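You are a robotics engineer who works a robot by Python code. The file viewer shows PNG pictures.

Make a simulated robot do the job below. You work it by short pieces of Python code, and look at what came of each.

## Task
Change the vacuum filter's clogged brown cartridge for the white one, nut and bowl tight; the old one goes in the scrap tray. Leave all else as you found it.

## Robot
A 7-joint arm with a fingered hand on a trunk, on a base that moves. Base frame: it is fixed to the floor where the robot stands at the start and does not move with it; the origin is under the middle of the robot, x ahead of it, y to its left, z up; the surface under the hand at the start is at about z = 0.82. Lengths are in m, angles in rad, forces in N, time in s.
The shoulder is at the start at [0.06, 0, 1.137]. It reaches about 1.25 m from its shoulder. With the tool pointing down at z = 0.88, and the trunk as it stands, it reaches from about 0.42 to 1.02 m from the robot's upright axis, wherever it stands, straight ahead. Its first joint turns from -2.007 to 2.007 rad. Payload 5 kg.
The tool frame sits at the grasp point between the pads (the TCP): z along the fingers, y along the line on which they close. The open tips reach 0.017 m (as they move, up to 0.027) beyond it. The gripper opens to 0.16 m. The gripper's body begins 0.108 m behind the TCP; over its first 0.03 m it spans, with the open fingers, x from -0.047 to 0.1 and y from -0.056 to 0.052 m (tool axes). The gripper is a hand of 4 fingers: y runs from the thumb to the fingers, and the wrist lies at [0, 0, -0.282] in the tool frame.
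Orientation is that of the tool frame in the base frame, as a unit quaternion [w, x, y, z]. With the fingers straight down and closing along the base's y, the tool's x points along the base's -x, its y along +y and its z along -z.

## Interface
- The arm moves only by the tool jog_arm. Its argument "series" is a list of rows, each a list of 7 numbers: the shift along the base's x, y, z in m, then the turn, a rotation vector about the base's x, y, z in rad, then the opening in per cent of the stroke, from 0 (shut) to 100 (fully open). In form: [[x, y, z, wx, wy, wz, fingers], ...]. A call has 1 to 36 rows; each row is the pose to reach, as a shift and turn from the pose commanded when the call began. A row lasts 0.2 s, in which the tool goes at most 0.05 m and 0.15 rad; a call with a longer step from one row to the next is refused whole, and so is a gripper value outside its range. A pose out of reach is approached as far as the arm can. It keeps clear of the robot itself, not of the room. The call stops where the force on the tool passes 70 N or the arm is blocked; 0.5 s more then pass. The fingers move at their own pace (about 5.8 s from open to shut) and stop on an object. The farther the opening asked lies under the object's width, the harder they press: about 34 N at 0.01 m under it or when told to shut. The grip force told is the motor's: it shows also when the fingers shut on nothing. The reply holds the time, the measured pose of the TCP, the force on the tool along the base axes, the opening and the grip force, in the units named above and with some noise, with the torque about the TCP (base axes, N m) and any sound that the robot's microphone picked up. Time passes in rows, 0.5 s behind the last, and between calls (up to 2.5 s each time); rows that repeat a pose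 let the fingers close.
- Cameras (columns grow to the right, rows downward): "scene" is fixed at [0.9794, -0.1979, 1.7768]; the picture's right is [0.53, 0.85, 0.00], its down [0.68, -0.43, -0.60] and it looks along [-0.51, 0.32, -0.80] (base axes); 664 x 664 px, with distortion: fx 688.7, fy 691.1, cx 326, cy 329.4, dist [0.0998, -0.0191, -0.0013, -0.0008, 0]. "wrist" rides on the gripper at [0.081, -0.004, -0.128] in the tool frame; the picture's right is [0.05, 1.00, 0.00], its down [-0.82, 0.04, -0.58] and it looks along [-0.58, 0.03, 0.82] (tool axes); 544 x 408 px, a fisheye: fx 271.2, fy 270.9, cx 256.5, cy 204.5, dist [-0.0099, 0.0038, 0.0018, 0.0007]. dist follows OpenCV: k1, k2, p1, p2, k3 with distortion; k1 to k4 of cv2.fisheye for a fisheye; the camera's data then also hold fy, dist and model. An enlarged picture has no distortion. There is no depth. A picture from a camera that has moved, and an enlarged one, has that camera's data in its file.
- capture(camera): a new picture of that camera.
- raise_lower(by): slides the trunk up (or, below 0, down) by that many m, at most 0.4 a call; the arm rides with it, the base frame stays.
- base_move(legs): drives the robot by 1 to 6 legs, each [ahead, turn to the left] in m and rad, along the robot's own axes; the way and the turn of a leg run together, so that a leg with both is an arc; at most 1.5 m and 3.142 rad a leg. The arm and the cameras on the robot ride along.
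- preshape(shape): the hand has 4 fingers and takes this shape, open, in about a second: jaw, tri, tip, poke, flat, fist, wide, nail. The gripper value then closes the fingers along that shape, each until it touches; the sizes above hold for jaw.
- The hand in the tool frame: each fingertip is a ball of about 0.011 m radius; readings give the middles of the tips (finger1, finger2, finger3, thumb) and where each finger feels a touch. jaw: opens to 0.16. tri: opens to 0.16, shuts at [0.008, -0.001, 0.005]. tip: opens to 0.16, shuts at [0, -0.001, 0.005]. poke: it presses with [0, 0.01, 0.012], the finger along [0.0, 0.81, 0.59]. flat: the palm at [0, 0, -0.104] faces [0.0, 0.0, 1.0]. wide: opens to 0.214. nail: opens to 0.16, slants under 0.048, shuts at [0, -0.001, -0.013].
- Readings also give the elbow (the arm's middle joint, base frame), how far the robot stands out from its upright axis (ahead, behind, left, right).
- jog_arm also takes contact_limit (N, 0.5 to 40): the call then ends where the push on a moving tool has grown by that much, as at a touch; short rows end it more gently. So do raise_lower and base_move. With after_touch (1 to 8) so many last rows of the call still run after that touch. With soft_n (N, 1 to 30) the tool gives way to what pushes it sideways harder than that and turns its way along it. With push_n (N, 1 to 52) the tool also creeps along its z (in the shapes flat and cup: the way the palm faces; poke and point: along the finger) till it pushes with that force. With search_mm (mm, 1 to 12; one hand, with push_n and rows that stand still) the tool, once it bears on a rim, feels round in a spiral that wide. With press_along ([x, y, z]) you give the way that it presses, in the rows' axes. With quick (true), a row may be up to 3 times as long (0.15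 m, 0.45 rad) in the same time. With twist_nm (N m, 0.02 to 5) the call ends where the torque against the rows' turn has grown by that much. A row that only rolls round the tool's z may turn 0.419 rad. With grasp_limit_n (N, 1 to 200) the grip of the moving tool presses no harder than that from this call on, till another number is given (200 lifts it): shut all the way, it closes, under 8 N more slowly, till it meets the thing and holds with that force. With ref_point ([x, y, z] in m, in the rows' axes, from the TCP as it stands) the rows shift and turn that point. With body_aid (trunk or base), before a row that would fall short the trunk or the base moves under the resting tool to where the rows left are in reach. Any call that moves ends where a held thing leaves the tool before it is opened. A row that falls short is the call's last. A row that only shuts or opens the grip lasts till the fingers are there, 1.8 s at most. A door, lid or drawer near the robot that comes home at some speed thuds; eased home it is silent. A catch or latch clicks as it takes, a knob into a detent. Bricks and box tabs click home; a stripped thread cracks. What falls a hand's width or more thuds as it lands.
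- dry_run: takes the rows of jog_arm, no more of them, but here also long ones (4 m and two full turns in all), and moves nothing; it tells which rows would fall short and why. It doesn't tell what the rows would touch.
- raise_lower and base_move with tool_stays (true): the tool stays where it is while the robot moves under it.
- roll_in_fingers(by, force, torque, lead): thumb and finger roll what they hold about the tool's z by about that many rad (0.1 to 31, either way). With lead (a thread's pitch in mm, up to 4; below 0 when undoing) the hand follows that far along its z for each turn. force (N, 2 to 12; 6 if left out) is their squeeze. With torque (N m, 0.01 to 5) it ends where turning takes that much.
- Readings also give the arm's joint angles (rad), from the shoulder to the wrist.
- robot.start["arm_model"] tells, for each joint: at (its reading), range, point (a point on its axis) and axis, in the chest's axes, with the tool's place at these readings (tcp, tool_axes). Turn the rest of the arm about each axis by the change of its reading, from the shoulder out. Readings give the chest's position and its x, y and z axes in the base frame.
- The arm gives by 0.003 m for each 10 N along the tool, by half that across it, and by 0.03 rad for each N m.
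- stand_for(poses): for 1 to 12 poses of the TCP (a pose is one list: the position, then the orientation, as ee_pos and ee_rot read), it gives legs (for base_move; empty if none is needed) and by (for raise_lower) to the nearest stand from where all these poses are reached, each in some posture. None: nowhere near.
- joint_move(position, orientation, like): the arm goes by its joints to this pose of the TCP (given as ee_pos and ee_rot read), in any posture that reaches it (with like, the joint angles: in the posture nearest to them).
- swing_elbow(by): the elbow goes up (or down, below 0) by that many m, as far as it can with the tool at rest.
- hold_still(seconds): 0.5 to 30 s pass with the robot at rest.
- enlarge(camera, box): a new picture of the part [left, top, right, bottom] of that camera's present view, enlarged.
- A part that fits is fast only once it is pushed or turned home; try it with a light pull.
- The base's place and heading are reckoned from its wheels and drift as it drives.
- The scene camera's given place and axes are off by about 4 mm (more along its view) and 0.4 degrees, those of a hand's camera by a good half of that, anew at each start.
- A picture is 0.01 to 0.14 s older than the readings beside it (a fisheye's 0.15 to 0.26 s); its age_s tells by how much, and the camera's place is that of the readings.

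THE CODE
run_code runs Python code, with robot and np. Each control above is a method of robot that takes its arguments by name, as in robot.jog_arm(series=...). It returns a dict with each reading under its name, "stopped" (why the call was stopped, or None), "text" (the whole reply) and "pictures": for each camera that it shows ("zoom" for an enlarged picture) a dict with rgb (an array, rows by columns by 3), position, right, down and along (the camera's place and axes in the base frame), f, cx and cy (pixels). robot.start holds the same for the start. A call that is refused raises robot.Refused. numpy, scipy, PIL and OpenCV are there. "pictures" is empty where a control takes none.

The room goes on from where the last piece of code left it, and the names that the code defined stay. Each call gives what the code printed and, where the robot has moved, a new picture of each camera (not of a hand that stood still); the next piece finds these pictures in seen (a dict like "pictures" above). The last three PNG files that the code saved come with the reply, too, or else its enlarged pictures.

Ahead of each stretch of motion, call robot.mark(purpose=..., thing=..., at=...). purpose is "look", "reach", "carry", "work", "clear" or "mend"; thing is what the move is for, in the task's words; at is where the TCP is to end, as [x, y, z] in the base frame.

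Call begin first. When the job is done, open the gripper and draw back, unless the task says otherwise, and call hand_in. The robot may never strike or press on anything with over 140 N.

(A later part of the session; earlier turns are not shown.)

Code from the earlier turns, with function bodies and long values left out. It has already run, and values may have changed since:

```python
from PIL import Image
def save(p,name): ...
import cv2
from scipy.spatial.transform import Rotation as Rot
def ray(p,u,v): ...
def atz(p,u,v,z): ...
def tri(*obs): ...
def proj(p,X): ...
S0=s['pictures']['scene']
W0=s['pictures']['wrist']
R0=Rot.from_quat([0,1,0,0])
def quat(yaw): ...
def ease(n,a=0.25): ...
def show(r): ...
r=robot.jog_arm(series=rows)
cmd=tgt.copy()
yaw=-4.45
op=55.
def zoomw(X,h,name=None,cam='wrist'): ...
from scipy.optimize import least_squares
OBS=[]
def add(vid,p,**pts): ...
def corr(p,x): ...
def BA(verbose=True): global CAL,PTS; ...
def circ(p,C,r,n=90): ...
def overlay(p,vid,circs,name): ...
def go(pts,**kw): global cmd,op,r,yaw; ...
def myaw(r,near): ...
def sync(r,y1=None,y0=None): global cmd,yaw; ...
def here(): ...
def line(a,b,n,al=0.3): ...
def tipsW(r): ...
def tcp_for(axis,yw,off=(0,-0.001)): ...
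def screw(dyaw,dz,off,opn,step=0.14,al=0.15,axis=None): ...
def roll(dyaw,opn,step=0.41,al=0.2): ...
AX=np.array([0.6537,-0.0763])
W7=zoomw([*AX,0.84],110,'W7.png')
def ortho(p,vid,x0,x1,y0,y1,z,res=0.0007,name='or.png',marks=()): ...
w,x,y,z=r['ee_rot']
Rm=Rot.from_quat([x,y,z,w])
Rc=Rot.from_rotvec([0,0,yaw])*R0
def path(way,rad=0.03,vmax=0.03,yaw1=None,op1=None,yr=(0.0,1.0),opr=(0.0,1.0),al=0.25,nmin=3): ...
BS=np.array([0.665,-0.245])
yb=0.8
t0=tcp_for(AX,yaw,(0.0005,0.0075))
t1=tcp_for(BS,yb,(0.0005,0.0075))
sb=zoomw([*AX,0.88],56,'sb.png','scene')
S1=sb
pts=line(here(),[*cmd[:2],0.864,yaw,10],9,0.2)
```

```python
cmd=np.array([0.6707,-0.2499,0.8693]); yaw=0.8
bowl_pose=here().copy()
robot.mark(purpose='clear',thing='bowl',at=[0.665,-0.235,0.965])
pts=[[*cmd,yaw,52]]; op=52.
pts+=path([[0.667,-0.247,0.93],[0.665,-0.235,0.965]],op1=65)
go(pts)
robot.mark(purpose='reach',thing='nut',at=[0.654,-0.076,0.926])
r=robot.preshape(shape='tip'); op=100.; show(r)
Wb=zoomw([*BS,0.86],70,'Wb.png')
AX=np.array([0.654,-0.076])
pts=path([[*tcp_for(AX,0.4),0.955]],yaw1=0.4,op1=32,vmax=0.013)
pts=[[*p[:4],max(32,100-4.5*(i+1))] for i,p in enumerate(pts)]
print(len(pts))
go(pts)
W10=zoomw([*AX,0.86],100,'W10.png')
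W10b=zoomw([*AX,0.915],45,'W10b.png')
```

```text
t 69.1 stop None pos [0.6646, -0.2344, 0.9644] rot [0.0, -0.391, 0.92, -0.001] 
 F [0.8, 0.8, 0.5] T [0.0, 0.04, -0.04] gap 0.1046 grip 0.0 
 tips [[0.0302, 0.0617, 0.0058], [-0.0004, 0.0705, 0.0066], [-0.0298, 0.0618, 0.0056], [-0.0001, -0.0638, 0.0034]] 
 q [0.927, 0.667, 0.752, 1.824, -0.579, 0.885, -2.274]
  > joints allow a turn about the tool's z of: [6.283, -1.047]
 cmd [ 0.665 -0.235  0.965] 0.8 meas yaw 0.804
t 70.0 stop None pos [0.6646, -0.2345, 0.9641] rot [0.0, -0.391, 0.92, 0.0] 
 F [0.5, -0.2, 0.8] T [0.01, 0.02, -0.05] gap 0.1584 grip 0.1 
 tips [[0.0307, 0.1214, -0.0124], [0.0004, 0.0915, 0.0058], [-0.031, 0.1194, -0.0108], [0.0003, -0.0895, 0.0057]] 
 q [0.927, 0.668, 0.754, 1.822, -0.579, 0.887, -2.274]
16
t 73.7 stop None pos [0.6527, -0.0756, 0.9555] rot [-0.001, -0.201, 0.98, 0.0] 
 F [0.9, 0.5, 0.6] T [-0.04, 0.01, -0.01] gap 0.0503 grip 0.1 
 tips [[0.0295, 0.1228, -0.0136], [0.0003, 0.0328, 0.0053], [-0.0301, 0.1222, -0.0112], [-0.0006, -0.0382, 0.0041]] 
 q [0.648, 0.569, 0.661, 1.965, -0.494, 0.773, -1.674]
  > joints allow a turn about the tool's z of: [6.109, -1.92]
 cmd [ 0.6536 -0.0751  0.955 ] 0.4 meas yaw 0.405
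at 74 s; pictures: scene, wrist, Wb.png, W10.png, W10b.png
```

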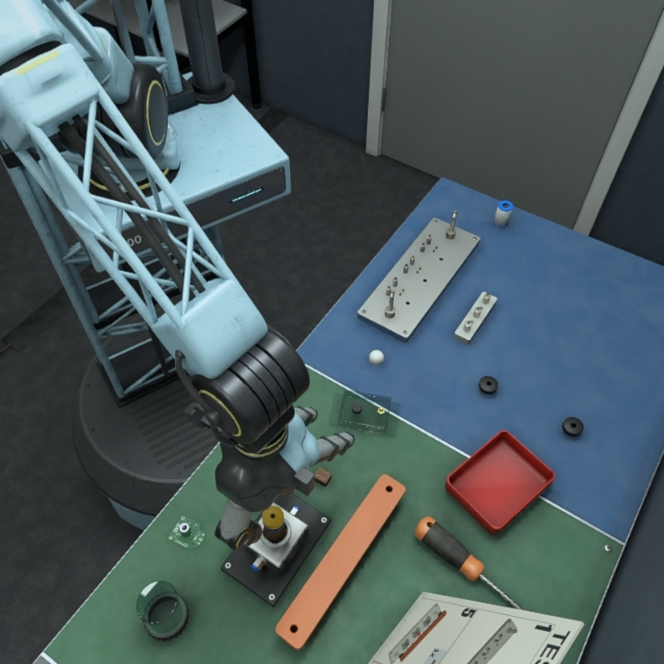

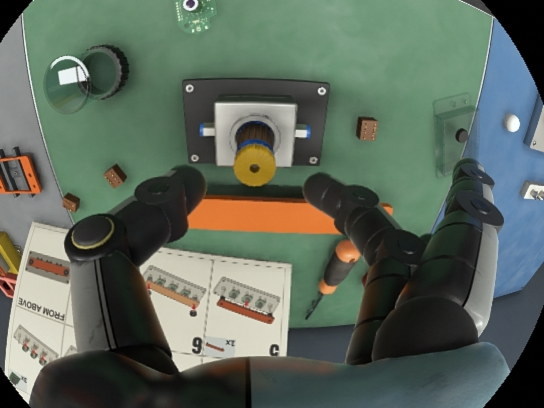

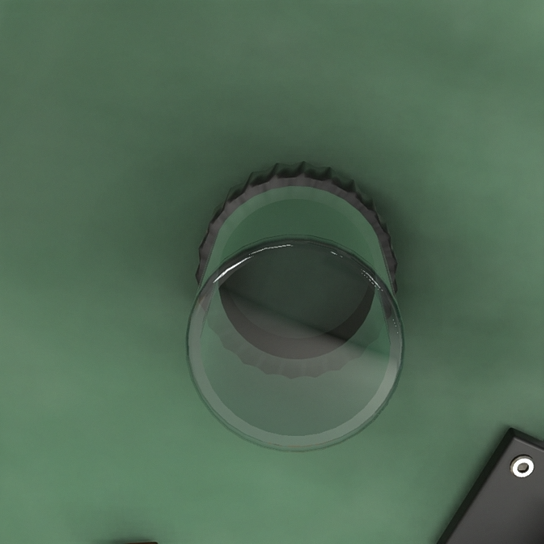

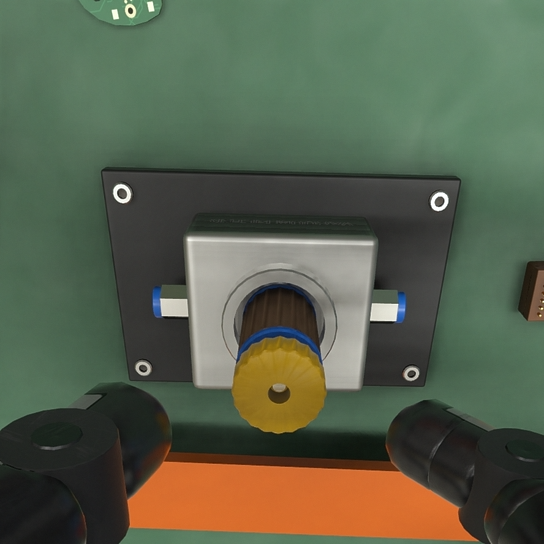

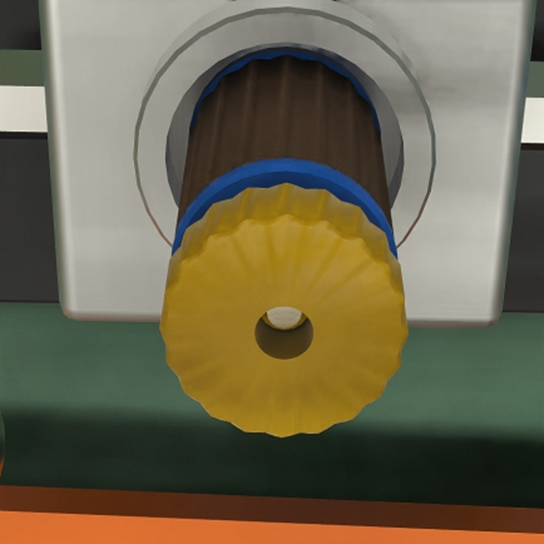

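```python
def refine_ring(p,u,v,h=14):
    g=p['rgb'].astype(float).mean(2); 
    for _ in range(3):
        x0,y0=int(round(u))-h,int(round(v))-h; q=g[y0:y0+2*h+1,x0:x0+2*h+1]
        m=(q>(q.max()+np.median(q[[0,-1]]))/2).astype(np.uint8)
        cs,_=cv2.findContours(m,cv2.RETR_EXTERNAL,cv2.CHAIN_APPROX_NONE); cc=max(cs,key=cv2.contourArea)
        (a,b),_,_=cv2.fitEllipse(cc); u,v=x0+a,y0+b
    return u,v
add('W10',W10,sB=(122,193.5),sA=(439.5,201.5),sC=(143.5,368),sD=(411.5,373.5))
add('W10',W10b,nut=(284,332.5))
add('S',S1,sA=(389,103.5),sB=(74,526.5),sD=(639,264.5),nut=(336.5,240))
for i,(vid,p,n,u,v) in enumerate(OBS):
    if n[0]=='s':
        a,b=refine_ring(p,u,v,20 if vid=='S' else 15); print(vid,n,round(a-u,1),round(b-v,1),end='; ')
        if np.hypot(a-u,b-v)<1.3: OBS[i]=(vid,p,n,a,b)
print()
OBS[:]=[o for o in OBS if not(o[0]=='W5' and o[2]=='sD')]
BA()
def cp(p,vid): return corr(p,CAL.get(vid,CAL['W']))
def rz(p,vid,uvs,ax,r0=0.015,z0=0.9):
    q=cp(p,vid)
    f=lambda x:[np.linalg.norm(atz(q,u,v,x[1])[:2]-ax)-x[0] for u,v in uvs]
    s_=least_squares(f,[r0,z0],x_scale=0.001); return s_.x, np.abs(s_.fun).max().round(5)
ax=PTS['nut'][:2]
print('collar outer',rz(W10b,'W10',[(136,155),(435,160),(285,9),(160,230),(408,235)],ax))
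print('collar inner',rz(W10b,'W10',[(165,160),(403,160),(285,43)],ax))
print('nut top rim',rz(W10b,'W10',[(161,330),(408,325),(284,437)],ax))
print('hole',rz(W10b,'W10',[(255,332),(313,332),(284,305),(284,359.5)],ax))
q=cp(W10b,'W10')
def z_at_r(q,u,v,ax,rr):
    o,d=ray(q,u,v); a=d[:2]@d[:2]; b=2*d[:2]@(o[:2]-ax); c_=(o[:2]-ax)@(o[:2]-ax)-rr*rr
    t=(-b-np.sqrt(b*b-4*a*c_))/(2*a); return round(o[2]+t*d[2],4)
for nm,v in [('nut top',218),('nut bottom',184),('cap top',170),('cap bottom',157),('low cap top',52),('low cap bot',46)]: print(nm,z_at_r(q,285,v,ax,0.0143))
print('stud top',tri((q,284,313),(cp(S1,'S'),338,249)))
print('table pt',tri((cp(W0,'W0'),137,62),(cp(S0,'S'),41,656)))
print('plate corner',tri((cp(W10,'W10'),102.5,170),(cp(S1,'S'),30,541)))
```

```text
S sA -0.2 -0.5; S sB -0.5 -1.4; S sC 0.0 -0.7; S sD -0.4 -1.8; W0 sA 0.4 -0.6; W0 sB 0.4 -0.9; W0 sC 0.9 -0.1; W0 sD -7.3 3.2; W1 sA -0.3 -0.3; W1 sB 0.4 0.1; W1 sC -0.6 0.2; W1 sD 0.3 -0.5; W2 sC 0.2 -0.2; W2 sD -0.4 0.2; W3 sB 0.2 0.2; W3 sC -0.5 0.1; W4 sA -0.1 -0.4; W4 sB -0.3 0.4; W5 sB -1.0 -0.1; W5 sC -0.3 0.1; W5 sD -0.2 -0.8; W6 sA -0.6 0.1; W6 sD -0.1 0.1; W10 sB -0.5 -0.4; W10 sA -0.5 -0.4; W10 sC -0.8 0.1; W10 sD -0.4 -0.0; S sA -0.4 -0.3; S sB -0.2 -1.5; S sD 0.1 -0.6; 
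cost 33.6 S [ 0.006   0.0005 -0.0033 -0.0036 -0.0086 -0.004 ] W [ 0.0003 -0.0007 -0.0003  0.0014  0.      0.0066]
nut [ 0.6544 -0.0748  0.9238] [0.0003 0.0003 0.0026]
sA [ 0.5949 -0.0342  0.8309] [0.0004 0.0005 0.0029]
sB [ 0.6468 -0.1469  0.8309] [0.0004 0.0004 0.0029]
sC [ 0.7138 -0.1158  0.8309] [0.0004 0.0004 0.0029]
sD [ 0.6622 -0.0033  0.8309] [0.0004 0.0005 0.0029]
plate mid [ 0.6544 -0.075   0.8309]
collar outer (array([0.0212, 0.8713]), np.float64(0.00014))
collar inner (array([0.0169, 0.8719]), np.float64(0.0001))
nut top rim (array([0.0142, 0.9234]), np.float64(8e-05))
hole (array([0.0034, 0.9238]), np.float64(0.0001))
nut top 0.9244
nut bottom 0.9149
cap top 0.9107
cap bottom 0.9067
low cap top 0.8677
low cap bot 0.8651
stud top (array([ 0.6545, -0.0748,  0.9187]), [0.0001, 0.0001])
table pt (array([ 0.6157, -0.3914,  0.8156]), [0.0017, 0.0017])
plate corner (array([ 0.6429, -0.1566,  0.8262]), [0.0001, 0.0001])
at 74 s; pictures: none, as the robot has not moved
```

```python
cmd=cmd+np.array([-0.0006,0,-0.0002])
AX=np.array([0.6544,-0.0751])
g=[*tcp_for(AX,0.4,(0,-0.001)),0.925,0.4]
pts=line(here(),[*g,25],5)+[[*g,0]]*3
robot.mark(purpose='reach',thing='nut',at=[float(v) for v in g[:3]])
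go(pts,grasp_limit_n=8)
W11=zoomw([*AX,0.915],60,'W11.png')
```

```text
t 77.1 stop None pos [0.6528, -0.076, 0.926] rot [0.0, -0.201, 0.98, 0.0] 
 F [0.1, -0.2, 1.1] T [0.0, 0.0, 0.05] gap 0.0249 grip 8.0 
 tips [[0.0304, 0.1025, 0.0011], [0.0004, 0.0205, 0.0059], [-0.0295, 0.1014, 0.0018], [0.0005, -0.0242, 0.0037]] 
 q [0.621, 0.607, 0.628, 1.976, -0.531, 0.726, -1.646]
  > mean force: [-0.29, -0.46, 0.01]
  > touch: [-, [-0.0008, 0.0128, 0.0057], -, [-0.0007, -0.015, 0.004]]
  > joints allow a turn about the tool's z of: [6.109, -1.92]
 cmd [ 0.654  -0.0742  0.925 ] 0.4 meas yaw 0.405
at 77 s; pictures: scene, wrist, W11.png
```

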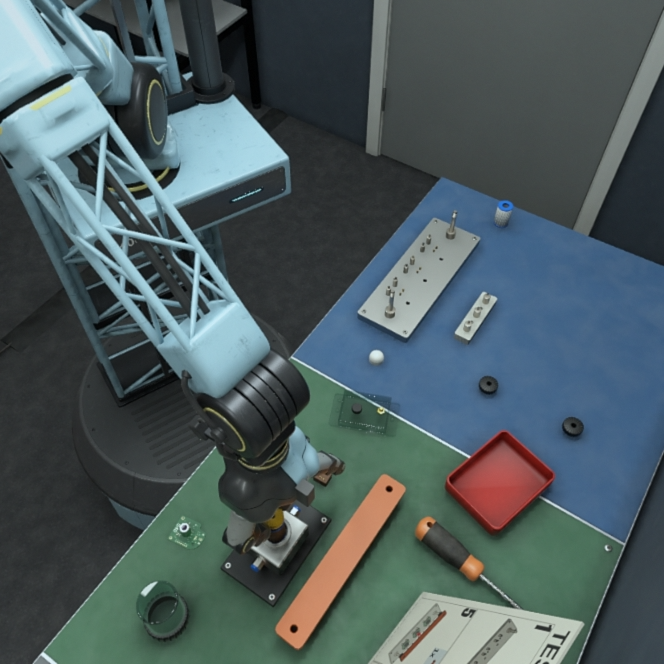

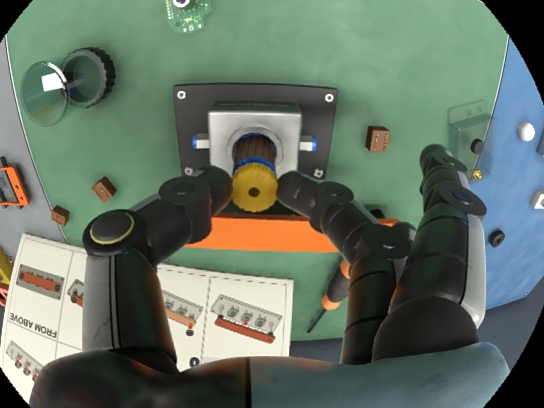

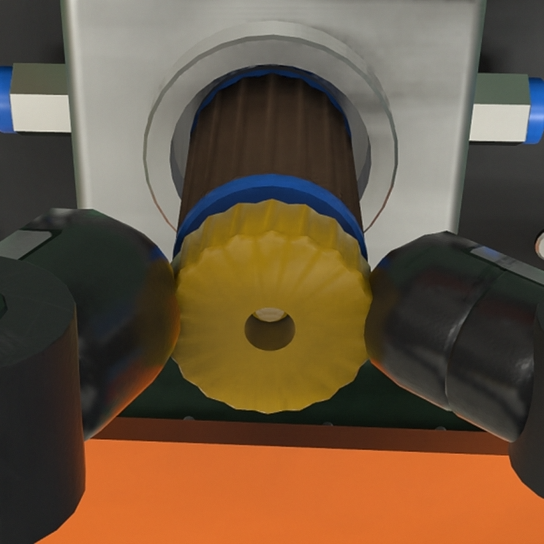

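```python
add('W11',W11,nut=(270,329))
robot.mark(purpose='work',thing='nut',at=[0.654,-0.0745,0.93])
r=robot.roll_in_fingers(by=-12.6,force=9,lead=-1.0); show(r)
W12=zoomw([*AX,0.915],60,'W12.png')
sb=zoomw([*AX,0.90],56,'sb.png','scene')
```

```text
t 123.8 stop the grip shut on nothing pos [0.6807, -0.0896, 0.9428] rot [0.01, 0.917, -0.397, 0.02] 
 F [-0.2, -1.0, 0.7] T [0.0, -0.01, -0.04] gap 0.0 grip 9.1 
 tips [[0.0304, 0.1211, -0.0104], [0.0001, 0.0087, 0.0059], [-0.0291, 0.1208, -0.0113], [0.0001, -0.0091, 0.0042]] 
 q [1.049, 1.361, 1.587, 1.916, -1.414, 1.524, -3.03]
  > fingers rolled: -3.84
  > strokes: 7
at 124 s; pictures: scene, wrist, W12.png, sb.png
```

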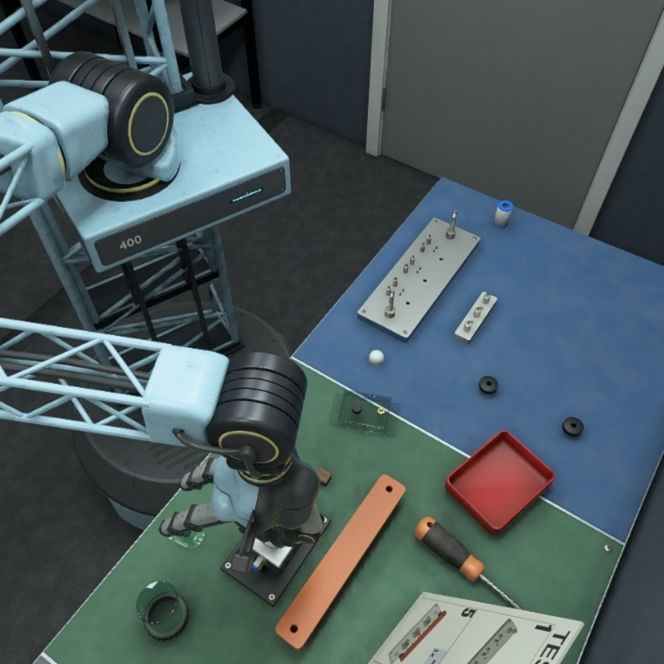

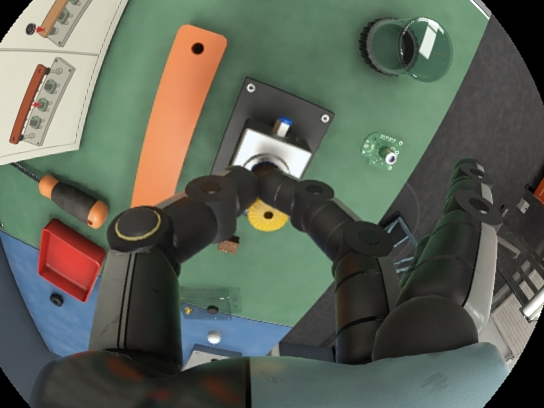

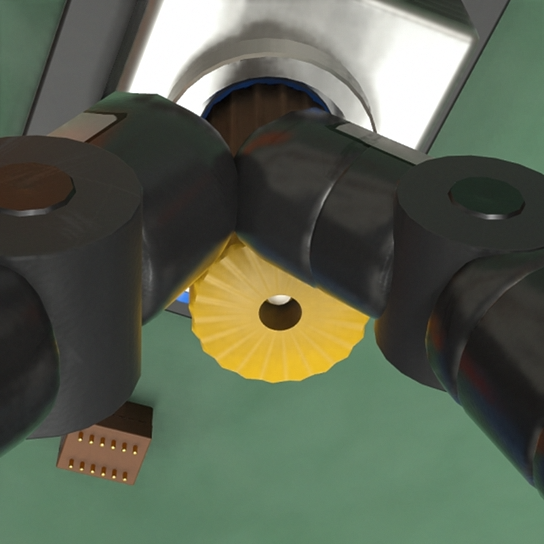

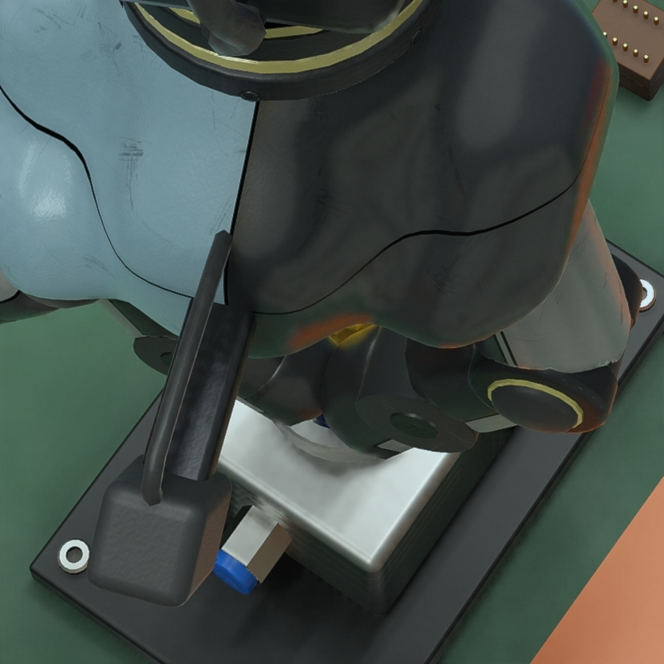

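```python
print(r['text'])
rbad=r
W12b=zoomw([*AX,0.85],100,'W12b.png')
q=cp(W12,'W')
o,d=ray(q,280,313); t=((AX-o[:2])@d[:2])/(d[:2]@d[:2]); print(o+t*d)
print(rz(W12,'W',[(259,313),(302,313),(280,295),(280,331)],AX))
w,x,y,z=r['ee_rot']; Rm=Rot.from_quat([x,y,z,w]); print((Rm*R0.inv()).as_euler('zyx'), Rm.apply([0,0,1]), tipsW(r))
```

```text
time_s: 123.8
ee_pos: [0.6807, -0.0896, 0.9428]
ee_rot: [0.01, 0.917, -0.397, 0.02]
ft_force: [-0.2, -1.0, 0.7]
ft_torque: [0.0, -0.01, -0.04]
finger_gap: 0.0
grip_force: 9.1
shape: tip
fingertips: [[0.0304, 0.1211, -0.0104], [0.0001, 0.0087, 0.0059], [-0.0291, 0.1208, -0.0113], [0.0001, -0.0091, 0.0042]]
joint angles: [1.049, 1.361, 1.587, 1.916, -1.414, 1.524, -3.03]
elbow: [0.3428, -0.4026, 1.2407]
trunk travel left (down, up): [-0.492, 0.498]
robot x, y, heading: [0.0012, 0.0002, -0.002]
stands out: [0.76, 0.31, 0.35, 0.491]
chest position: [0.0013, 0.0007, 1.1359]
chest axes: [[1.0, 0.0, -0.0001], [0.0, 1.0, 0.0001], [0.0001, -0.0001, 1.0]]
fingers rolled: -3.84
strokes: 7
stopped: the grip shut on nothing
[ 0.6537 -0.076   0.9248]
(array([0.0035, 0.925 ]), np.float64(0.00132))
[ 2.324  -0.0288 -0.0343] [ 0.0288 -0.0343 -0.999 ] [[ 0.6129 -0.1943  0.9548]
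 [ 0.6746 -0.0958  0.9369]
 [ 0.5724 -0.1507  0.9531]
 [ 0.6875 -0.0836  0.9386]]
at 124 s; pictures: W12b.png
```

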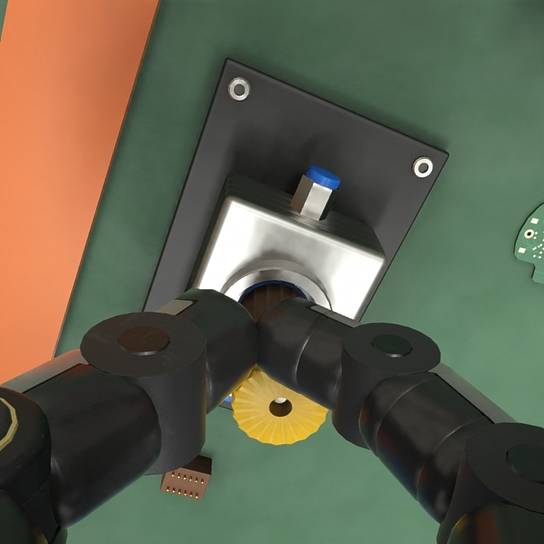

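```python
d=robot.dry_run(series=[[0,0,0,0,0,0,0]]); print(d['text']); print(d.keys())
d=robot.dry_run(series=[[0,0,0,0,0,0,0]]); print(d['text'])
d=robot.dry_run(series=[[0,0,0.01,0,0,-1.0,0]]); print(d['text'])
```

```text
every row is in reach
fingertips at the last pose, as now bent (base frame): [[0.612, -0.194, 0.956], [0.674, -0.096, 0.937], [0.571, -0.15, 0.954], [0.687, -0.084, 0.939]]
dict_keys(['stopped', 'text', 'every row is in reach', 'fingertips at the last pose, as now bent (base frame)', 'pictures'])
every row is in reach
fingertips at the last pose, as now bent (base frame): [[0.612, -0.194, 0.956], [0.674, -0.096, 0.937], [0.571, -0.15, 0.954], [0.687, -0.084, 0.939]]
every row is in reach
fingertips at the last pose, as now bent (base frame): [[0.556, -0.089, 0.966], [0.672, -0.088, 0.947], [0.571, -0.031, 0.964], [0.689, -0.092, 0.949]]
at 124 s; pictures: scene, wrist
```

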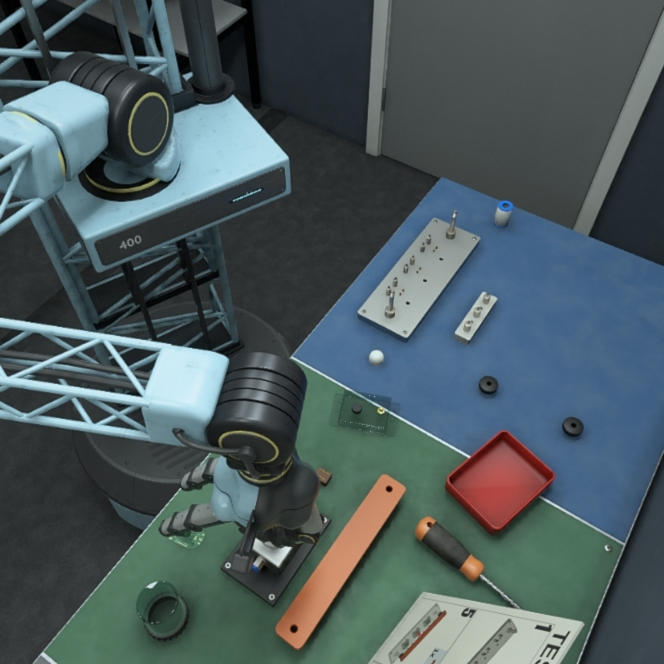

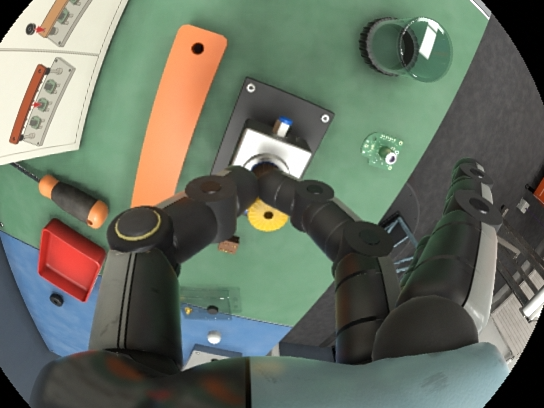

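```python
rng=np.random.default_rng(0)
def getcmd(n=24):
    A=[];b=[]
    for i in range(n):
        sh=rng.uniform(-0.002,0.002,3); rv=rng.normal(size=3); rv*=rng.uniform(0.5,2.5)/np.linalg.norm(rv)
        d=robot.dry_run(series=[[*map(float,sh),*map(float,rv),float(op)]])
        T=np.array(d['fingertips at the last pose, as now bent (base frame)']); M=Rot.from_rotvec(rv).as_matrix()
        for k in range(4):
            a=np.zeros((3,15)); a[:,:3]=np.eye(3); a[:,3+3*k:6+3*k]=M; A.append(a); b.append(T[k]-sh)
    A=np.vstack(A);b=np.concatenate(b); x=np.linalg.lstsq(A,b,rcond=None)[0]
    Rc,e_=Rot.align_vectors(x[3:].reshape(4,3),np.array(r['fingertips']))
    print('getcmd',x[:3],(Rc*R0.inv()).as_euler('zyx'),'res',np.std(A@x-b).round(5),round(e_,5))
    return x[:3],Rc
import time; t_=time.time()
pc,Rc=getcmd(12); print(time.time()-t_)
```

```text
getcmd [ 0.6805 -0.0896  0.9428] [ 2.3202 -0.0246 -0.0403] res 0.00028 0.00072
1.5360925197601318
at 124 s; pictures: scene, wrist
```

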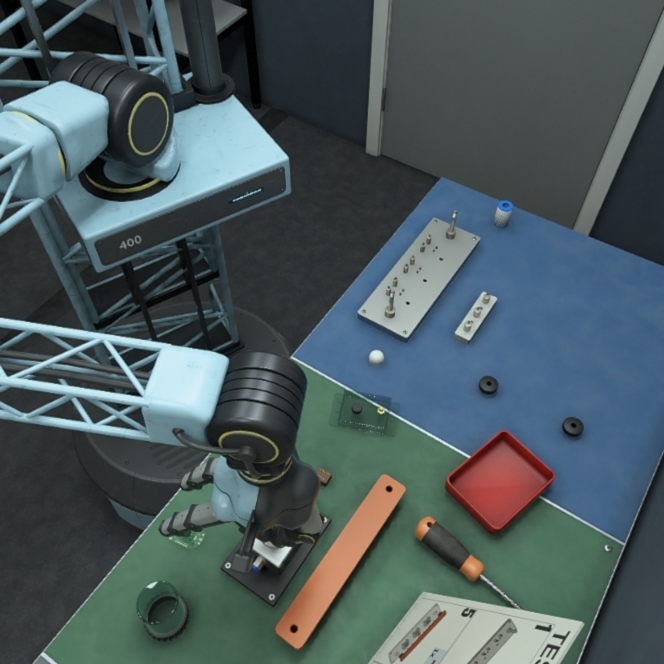

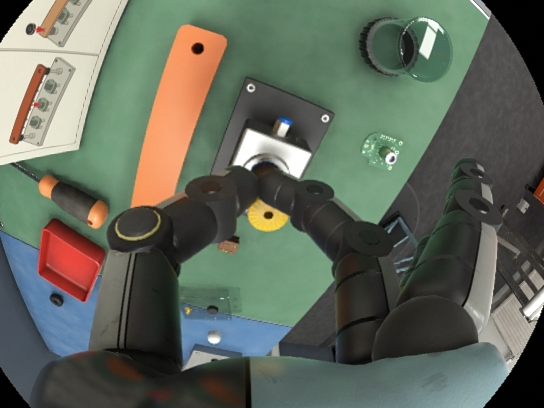

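```python
def gotilt(pts,Rc,frac=0.6,**kw):
    global cmd,yaw,op,r
    T=(Rc*(Rot.from_rotvec([0,0,yaw])*R0).inv()).as_rotvec(); rows=[]
    for i,p in enumerate(pts):
        k=min(1,(i+1)/(frac*len(pts)))
        rv=(Rot.from_rotvec(T*(1-k))*Rot.from_rotvec([0,0,p[3]])*R0*Rc.inv()).as_rotvec()
        rows.append([*map(float,np.array(p[:3])-cmd),*map(float,rv),float(p[4])])
    r=robot.jog_arm(series=rows,**kw)
    cmd=np.array(pts[-1][:3],float); yaw=float(pts[-1][3]); op=float(pts[-1][4]); show(r); print(' cmd',cmd,yaw,eul(r)); return r
def Rof(r):
    w,x,y,z=r['ee_rot']; return Rot.from_quat([x,y,z,w])
def eul(r): return (Rof(r)*R0.inv()).as_euler('zyx')
cmd=pc.copy(); yaw=2.324; op=0.
pts=path([[0.672,-0.085,0.955],[*AX,0.952],[*AX,0.94]],rad=0.01,yaw1=0.9,op1=27)
pts=[[*p[:4],27] for p in pts]; print(len(pts))
robot.mark(purpose='mend',thing='nut',at=[0.6544,-0.0751,0.926])
gotilt(pts,Rof(rbad))
W13=zoomw([*AX,0.915],50,'W13.png'); W13b=zoomw([*AX,0.85],100,'W13b.png')
```

```text
12
t 126.7 stop None pos [0.6542, -0.0754, 0.9402] rot [-0.002, -0.436, 0.9, 0.0] 
 F [0.7, -0.1, 1.0] T [0.01, 0.0, 0.02] gap 0.0422 grip 0.0 
 tips [[0.03, 0.1244, -0.0151], [-0.0001, 0.0314, 0.0057], [-0.0295, 0.123, -0.0132], [-0.0001, -0.0344, 0.004]] 
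 q [1.066, 1.264, 1.517, 1.965, -1.306, 1.41, -1.602]
  > joints allow a turn about the tool's z of: [6.283, -1.396]
 cmd [ 0.6544 -0.0751  0.94  ] 0.8999999999999999 [ 0.9023  0.0036 -0.0017]
at 127 s; pictures: scene, wrist, W13.png, W13b.png
```

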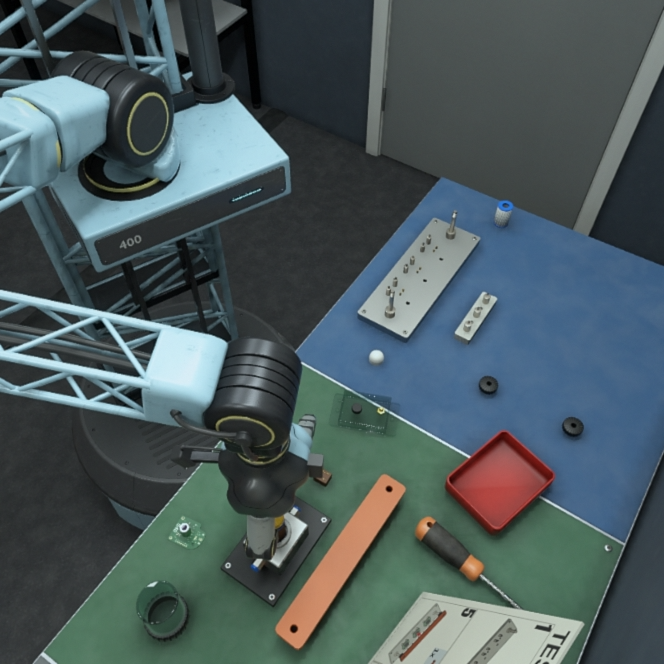

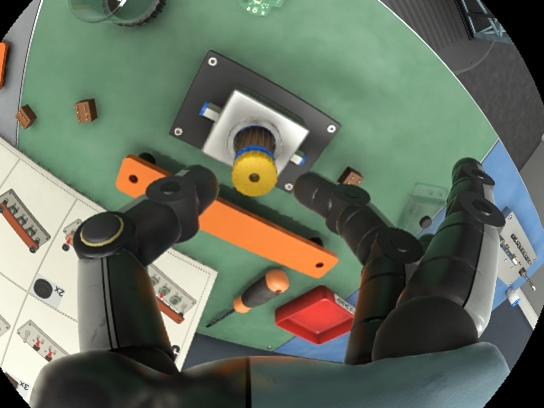

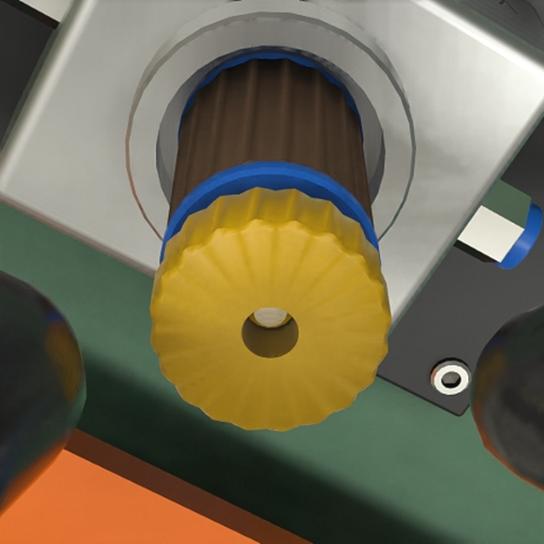

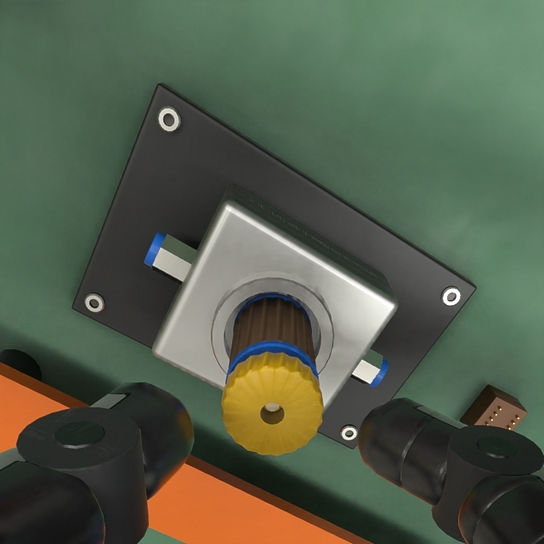

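```python
def nutz(p,u,v,vid='W'):
    o,d=ray(cp(p,vid),u,v); t=((AX-o[:2])@d[:2])/(d[:2]@d[:2]); return o+t*d
add('W13',W13b,sB=refine_ring(W13b,169,119),sA=refine_ring(W13b,451.5,296),sC=refine_ring(W13b,94,302),sD=refine_ring(W13b,349,433))
BA(False); print(PTS['nut'],nutz(W13,270,332,'W13'),nutz(W10b,284,332.5,'W10'))
pts=[[*AX,0.94-0.0145*k,0.9-0.14*(i+0.6),27] for i,k in enumerate(ease(4))]
c0,y0=cmd.copy(),yaw
cmd=np.array(pts[-1][:3]); yaw=pts[-1][3]; pts+=roll(-4.8-yaw,27,al=0.15); pts+=[[*cmd,-4.8,0]]*2; cmd,yaw=c0,y0
robot.mark(purpose='reach',thing='nut',at=[0.6544,-0.0751,0.9255])
go(pts,grasp_limit_n=22)
W14=zoomw([*AX,0.915],50,'W14.png')
```

```text
[ 0.6545 -0.0748  0.9239] [ 0.6544 -0.0751  0.9248] [ 0.6543 -0.0749  0.9243]
t 133.8 stop None pos [0.6546, -0.075, 0.9243] rot [-0.001, -0.676, 0.737, 0.001] 
 F [0.9, 2.0, -0.4] T [0.01, -0.02, 0.03] gap 0.0233 grip 21.9 
 tips [[0.0297, 0.1049, -0.0002], [-0.0002, 0.0219, 0.006], [-0.0296, 0.1045, 0.0013], [0.0001, -0.0234, 0.0038]] 
 q [0.019, 0.529, -0.131, 1.969, 0.106, 0.654, 3.011]
  > mean force: [1.29, 1.66, -0.17]
  > touch: [-, [0.0015, 0.014, 0.0072], -, [0.0014, -0.0148, 0.004]]
  > joints allow a turn about the tool's z of: [0.873, -6.283]
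 cmd [ 0.6544 -0.0751  0.9255] -4.8 meas yaw -4.799
at 134 s; pictures: scene, wrist, W14.png
```

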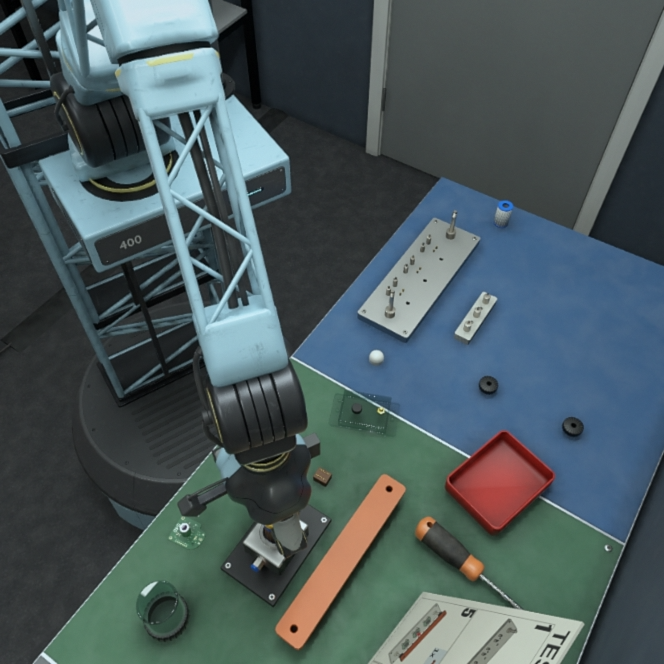

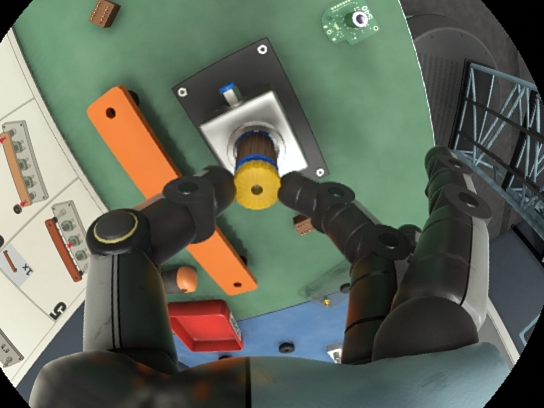

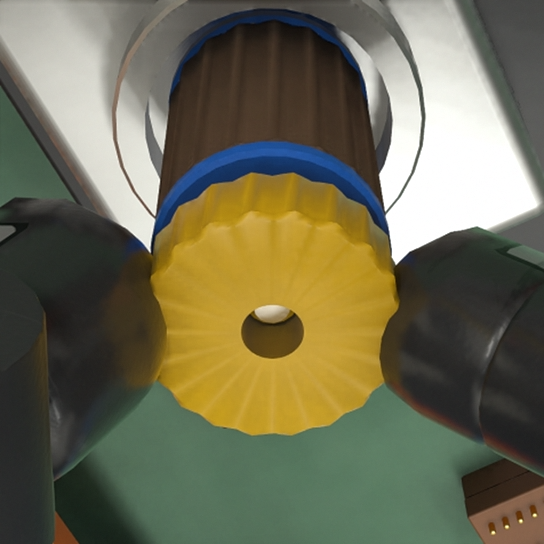

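```python
pts=roll(1.2-yaw,0,step=0.32,al=0.3)
pts+=[[cmd[0],cmd[1],cmd[2]+0.0022,1.2,0]]*3
print(len(pts))
robot.mark(purpose='work',thing='nut',at=[float(v) for v in pts[-1][:3]])
go(pts,twist_nm=1.0)
W15=zoomw([*AX,0.916],50,'W15.png')
```

```text
27
t 139.4 stop None pos [0.6555, -0.0767, 0.9272] rot [-0.002, -0.564, 0.826, 0.003] 
 F [-1.5, -0.8, -4.4] T [0.0, 0.01, -0.01] gap 0.0227 grip 22.2 
 tips [[0.0305, 0.0957, 0.005], [0.0002, 0.0208, 0.0061], [-0.0307, 0.0951, 0.0039], [0.0001, -0.0234, 0.0038]] 
 q [0.951, 0.888, 1.141, 1.967, -0.99, 1.002, -2.084]
  > mean force: [-0.95, 0.16, -4.08]
  > touch: [-, [-0.0003, 0.0134, 0.0062], -, [-0.0002, -0.0132, 0.0046]]
  > joints allow a turn about the tool's z of: [6.283, -1.047]
 cmd [ 0.6544 -0.0751  0.9277] 1.2 meas yaw 1.198
at 139 s; pictures: scene, wrist, W15.png
```

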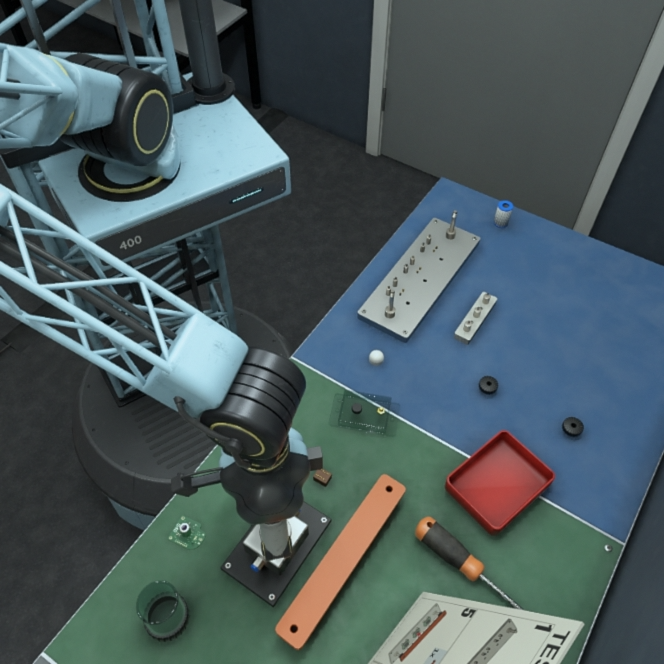

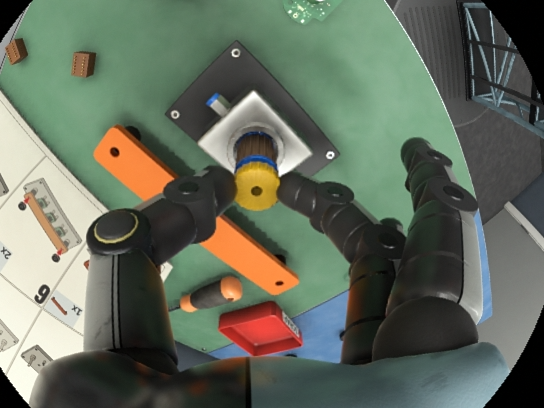

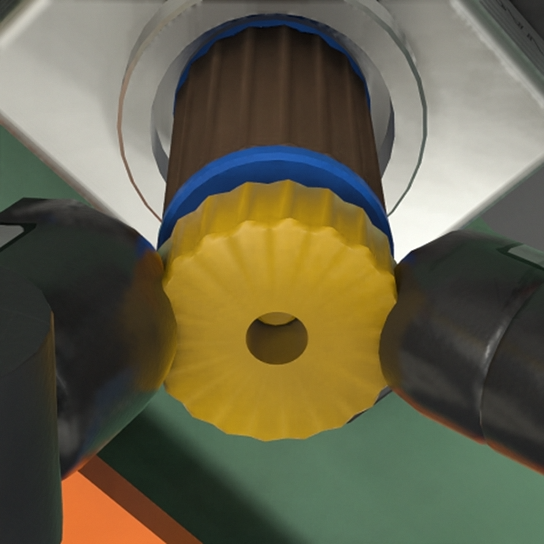

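```python
def nut_undo_stroke(zg):
    global cmd,yaw
    c0,y0=cmd.copy(),yaw
    pts=[[*cmd,yaw,26],[*AX,zg,yaw-0.08,26]]
    cmd=np.array([*AX,zg]); yaw-=0.08
    pts+=roll(-4.55-yaw,26,al=0.15)+[[*AX,zg,-4.55,0]]*2; cmd,yaw=c0,y0
    robot.mark(purpose='work',thing='nut',at=[float(AX[0]),float(AX[1]),float(zg)])
    go(pts,grasp_limit_n=16)
    if r['stopped'] or r['finger_gap']<0.02: return 'bad'
    pts=roll(1.6-yaw,0,step=0.36,al=0.2)+[[*AX,zg+0.0023,1.6,0]]*3
    go(pts,twist_nm=1.0)
    if r['stopped']: return 'bad'
    return 'held' if r['mean force'][2]<-1.8 else 'free'
zg=0.9268
for i in range(2):
    st=nut_undo_stroke(zg); print('==',st); zg+=0.001
    zz=zoomw([*AX,zg-0.01],50,'n%d.png'%i)
    if st!='held': break
```

```text
t 146.9 stop None pos [0.6547, -0.0752, 0.9255] rot [0.0, 0.763, -0.646, -0.002] 
 F [-0.9, -0.5, 0.2] T [0.04, 0.03, -0.01] gap 0.0237 grip 16.2 
 tips [[0.0299, 0.1053, 0.0002], [0.0004, 0.0224, 0.0063], [-0.0298, 0.1057, -0.0013], [0.0003, -0.0224, 0.0041]] 
 q [-0.028, 0.529, -0.192, 1.967, 0.159, 0.663, 2.712]
  > mean force: [0.13, -0.05, 0.23]
  > touch: [-, [0.0003, 0.015, 0.0061], -, [0.0005, -0.0115, 0.0041]]
  > joints allow a turn about the tool's z of: [1.047, -6.283]
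 cmd [ 0.6544 -0.0751  0.9268] -4.55 meas yaw -4.547
t 151.7 stop None pos [0.6544, -0.0751, 0.9272] rot [0.002, 0.718, -0.696, 0.0] 
 F [-0.4, 1.1, -2.0] T [0.02, 0.0, 0.0] gap 0.0237 grip 15.6 
 tips [[0.0301, 0.094, 0.0042], [0.0004, 0.0224, 0.0063], [-0.0309, 0.0993, 0.0034], [0.0004, -0.0231, 0.0036]] 
 q [0.981, 0.942, 1.208, 1.969, -1.052, 1.059, -2.442]
  > mean force: [-0.55, 1.2, -2.25]
  > touch: [-, [0.0001, 0.0139, 0.0059], -, [-0.0011, -0.0127, 0.0039]]
  > joints allow a turn about the tool's z of: [6.283, -0.698]
 cmd [ 0.6544 -0.0751  0.9291] 1.6 meas yaw 1.602
== held
t 159.2 stop None pos [0.654, -0.0747, 0.9267] rot [0.002, 0.764, -0.645, -0.002] 
 F [-1.3, -0.2, 0.2] T [0.01, 0.02, -0.01] gap 0.0228 grip 16.2 
 tips [[0.0306, 0.1047, -0.0007], [0.0006, 0.0212, 0.0062], [-0.031, 0.1048, 0.0002], [0.0004, -0.0231, 0.0036]] 
 q [-0.033, 0.527, -0.195, 1.969, 0.157, 0.665, 2.714]
  > mean force: [-1.13, 0.28, 0.41]
  > touch: [-, [0.0011, 0.0137, 0.0058], -, [-0.0008, -0.0143, 0.0036]]
  > joints allow a turn about the tool's z of: [1.047, -6.283]
 cmd [ 0.6544 -0.0751  0.9278] -4.55 meas yaw -4.544
t 164.0 stop None pos [0.6531, -0.0752, 0.929] rot [0.002, 0.719, -0.695, 0.001] 
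 F [-2.0, 1.1, -2.9] T [-0.01, 0.05, -0.02] gap 0.023 grip 15.8 
 tips [[0.0299, 0.0989, 0.0046], [0.0006, 0.0212, 0.0062], [-0.0301, 0.0991, 0.0027], [-0.0012, -0.0247, 0.0036]] 
 q [0.983, 0.941, 1.21, 1.972, -1.056, 1.061, -2.44]
  > mean force: [-1.89, 0.77, -3.35]
  > touch: [-, [0.0014, 0.0138, 0.0054], -, [-0.001, -0.0144, 0.0043]]
  > joints allow a turn about the tool's z of: [6.283, -0.698]
 cmd [ 0.6544 -0.0751  0.9301] 1.6 meas yaw 1.605
== held
at 164 s; pictures: scene, wrist, n0.png, n1.png
```

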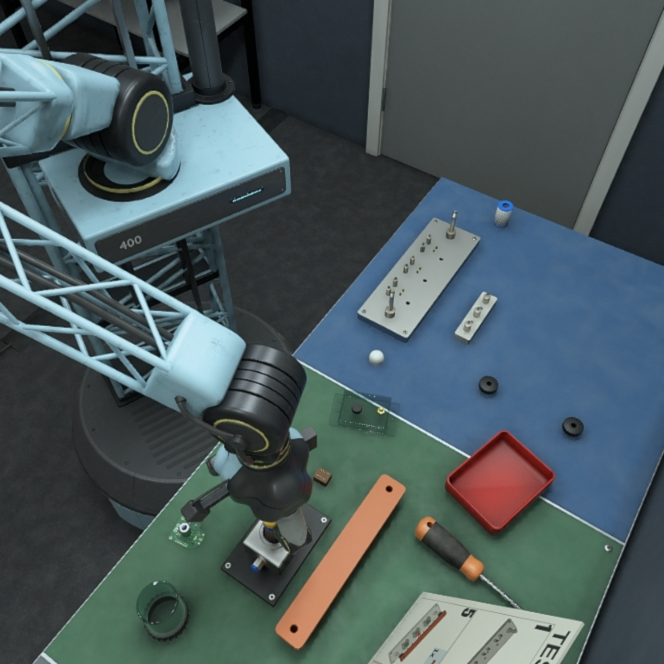

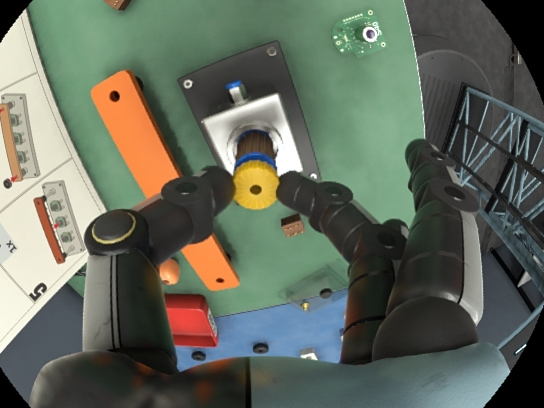

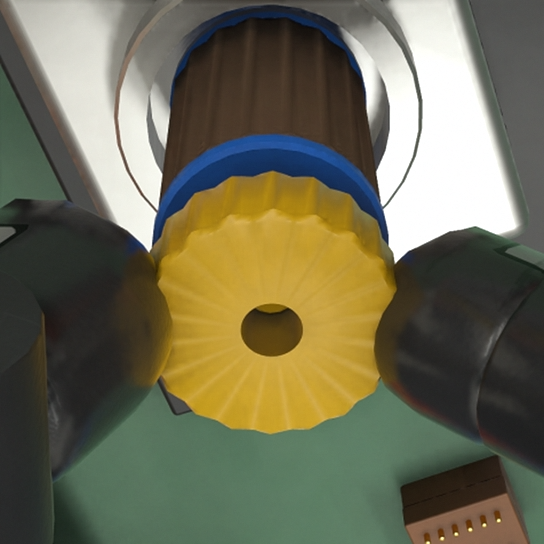

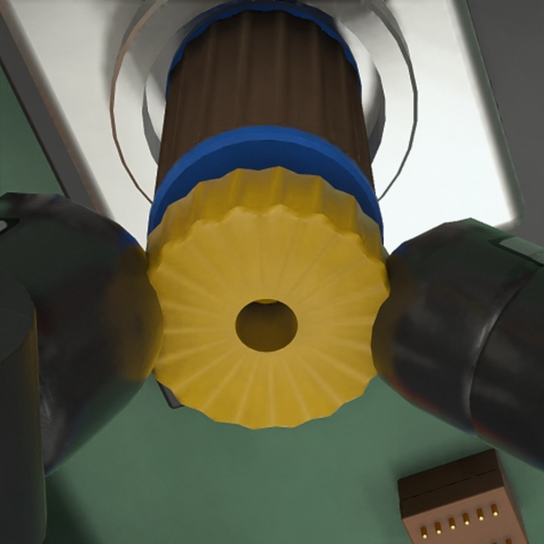

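```python
zg=0.9296
for i in range(3):
    st=nut_undo_stroke(zg); print('==',st); zg+=0.001
    zz=zoomw([*AX,zg-0.01],50,'n%d.png'%i)
    if st!='held': break
```

```text
t 171.8 stop None pos [0.653, -0.0746, 0.9295] rot [0.002, 0.763, -0.646, -0.002] 
 F [-1.5, 0.8, -0.3] T [0.0, 0.05, -0.03] gap 0.0233 grip 15.9 
 tips [[0.0298, 0.108, -0.002], [0.0006, 0.0212, 0.0062], [-0.0304, 0.1077, -0.0027], [-0.0012, -0.0247, 0.0036]] 
 q [-0.033, 0.525, -0.195, 1.969, 0.157, 0.667, 2.716]
  > mean force: [-1.79, 0.38, 0.0]
  > touch: [-, [0.0014, 0.0143, 0.0058], -, [0.001, -0.0141, 0.0039]]
  > joints allow a turn about the tool's z of: [1.047, -6.283]
 cmd [ 0.6544 -0.0751  0.9296] -4.55 meas yaw -4.547
t 176.6 stop None pos [0.6528, -0.075, 0.9313] rot [0.003, 0.716, -0.698, -0.002] 
 F [-1.6, 1.1, -3.9] T [-0.01, 0.01, -0.01] gap 0.0234 grip 15.9 
 tips [[0.0299, 0.0985, 0.0034], [0.0006, 0.0212, 0.0062], [-0.0299, 0.0985, 0.0032], [-0.0012, -0.0247, 0.0036]] 
 q [0.984, 0.939, 1.211, 1.967, -1.044, 1.065, -2.443]
  > mean force: [-1.23, 1.42, -3.78]
  > touch: [-, [0.0004, 0.0142, 0.0058], -, [0.0, -0.0146, 0.004]]
  > joints allow a turn about the tool's z of: [6.283, -0.698]
 cmd [ 0.6544 -0.0751  0.9319] 1.6 meas yaw 1.596
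== held
t 184.7 stop None pos [0.6534, -0.0762, 0.9314] rot [0.004, 0.764, -0.646, 0.0] 
 F [-1.8, -0.9, -0.1] T [0.01, 0.04, 0.02] gap 0.0233 grip 15.8 
 tips [[0.0298, 0.1086, -0.0018], [0.0006, 0.0212, 0.0062], [-0.0298, 0.1062, -0.0013], [-0.0012, -0.0247, 0.0036]] 
 q [-0.042, 0.524, -0.206, 1.969, 0.157, 0.668, 2.712]
  > mean force: [-2.39, -0.2, 0.22]
  > touch: [-, [-0.0008, 0.0135, 0.0065], -, [0.001, -0.0142, 0.0044]]
  > joints allow a turn about the tool's z of: [1.047, -6.283]
 cmd [ 0.6544 -0.0751  0.9306] -4.55 meas yaw -4.545
t 189.7 stop None pos [0.6531, -0.0765, 0.9332] rot [0.001, 0.719, -0.695, 0.0] 
 F [-1.0, -0.2, 0.0] T [0.02, 0.03, -0.01] gap 0.0219 grip 15.7 
 tips [[0.0292, 0.1067, 0.0], [-0.0005, 0.0204, 0.0077], [-0.0294, 0.0976, 0.0033], [-0.0012, -0.0247, 0.0036]] 
 q [0.986, 0.935, 1.213, 1.969, -1.045, 1.063, -2.449]
  > mean force: [-0.82, -0.05, -0.38]
  > touch: [-, [-0.001, 0.0132, 0.0055], -, [0.0005, -0.0147, 0.0045]]
  > joints allow a turn about the tool's z of: [6.283, -0.698]
 cmd [ 0.6544 -0.0751  0.9329] 1.6 meas yaw 1.605
== free
at 190 s; pictures: scene, wrist, n0.png, n1.png
```

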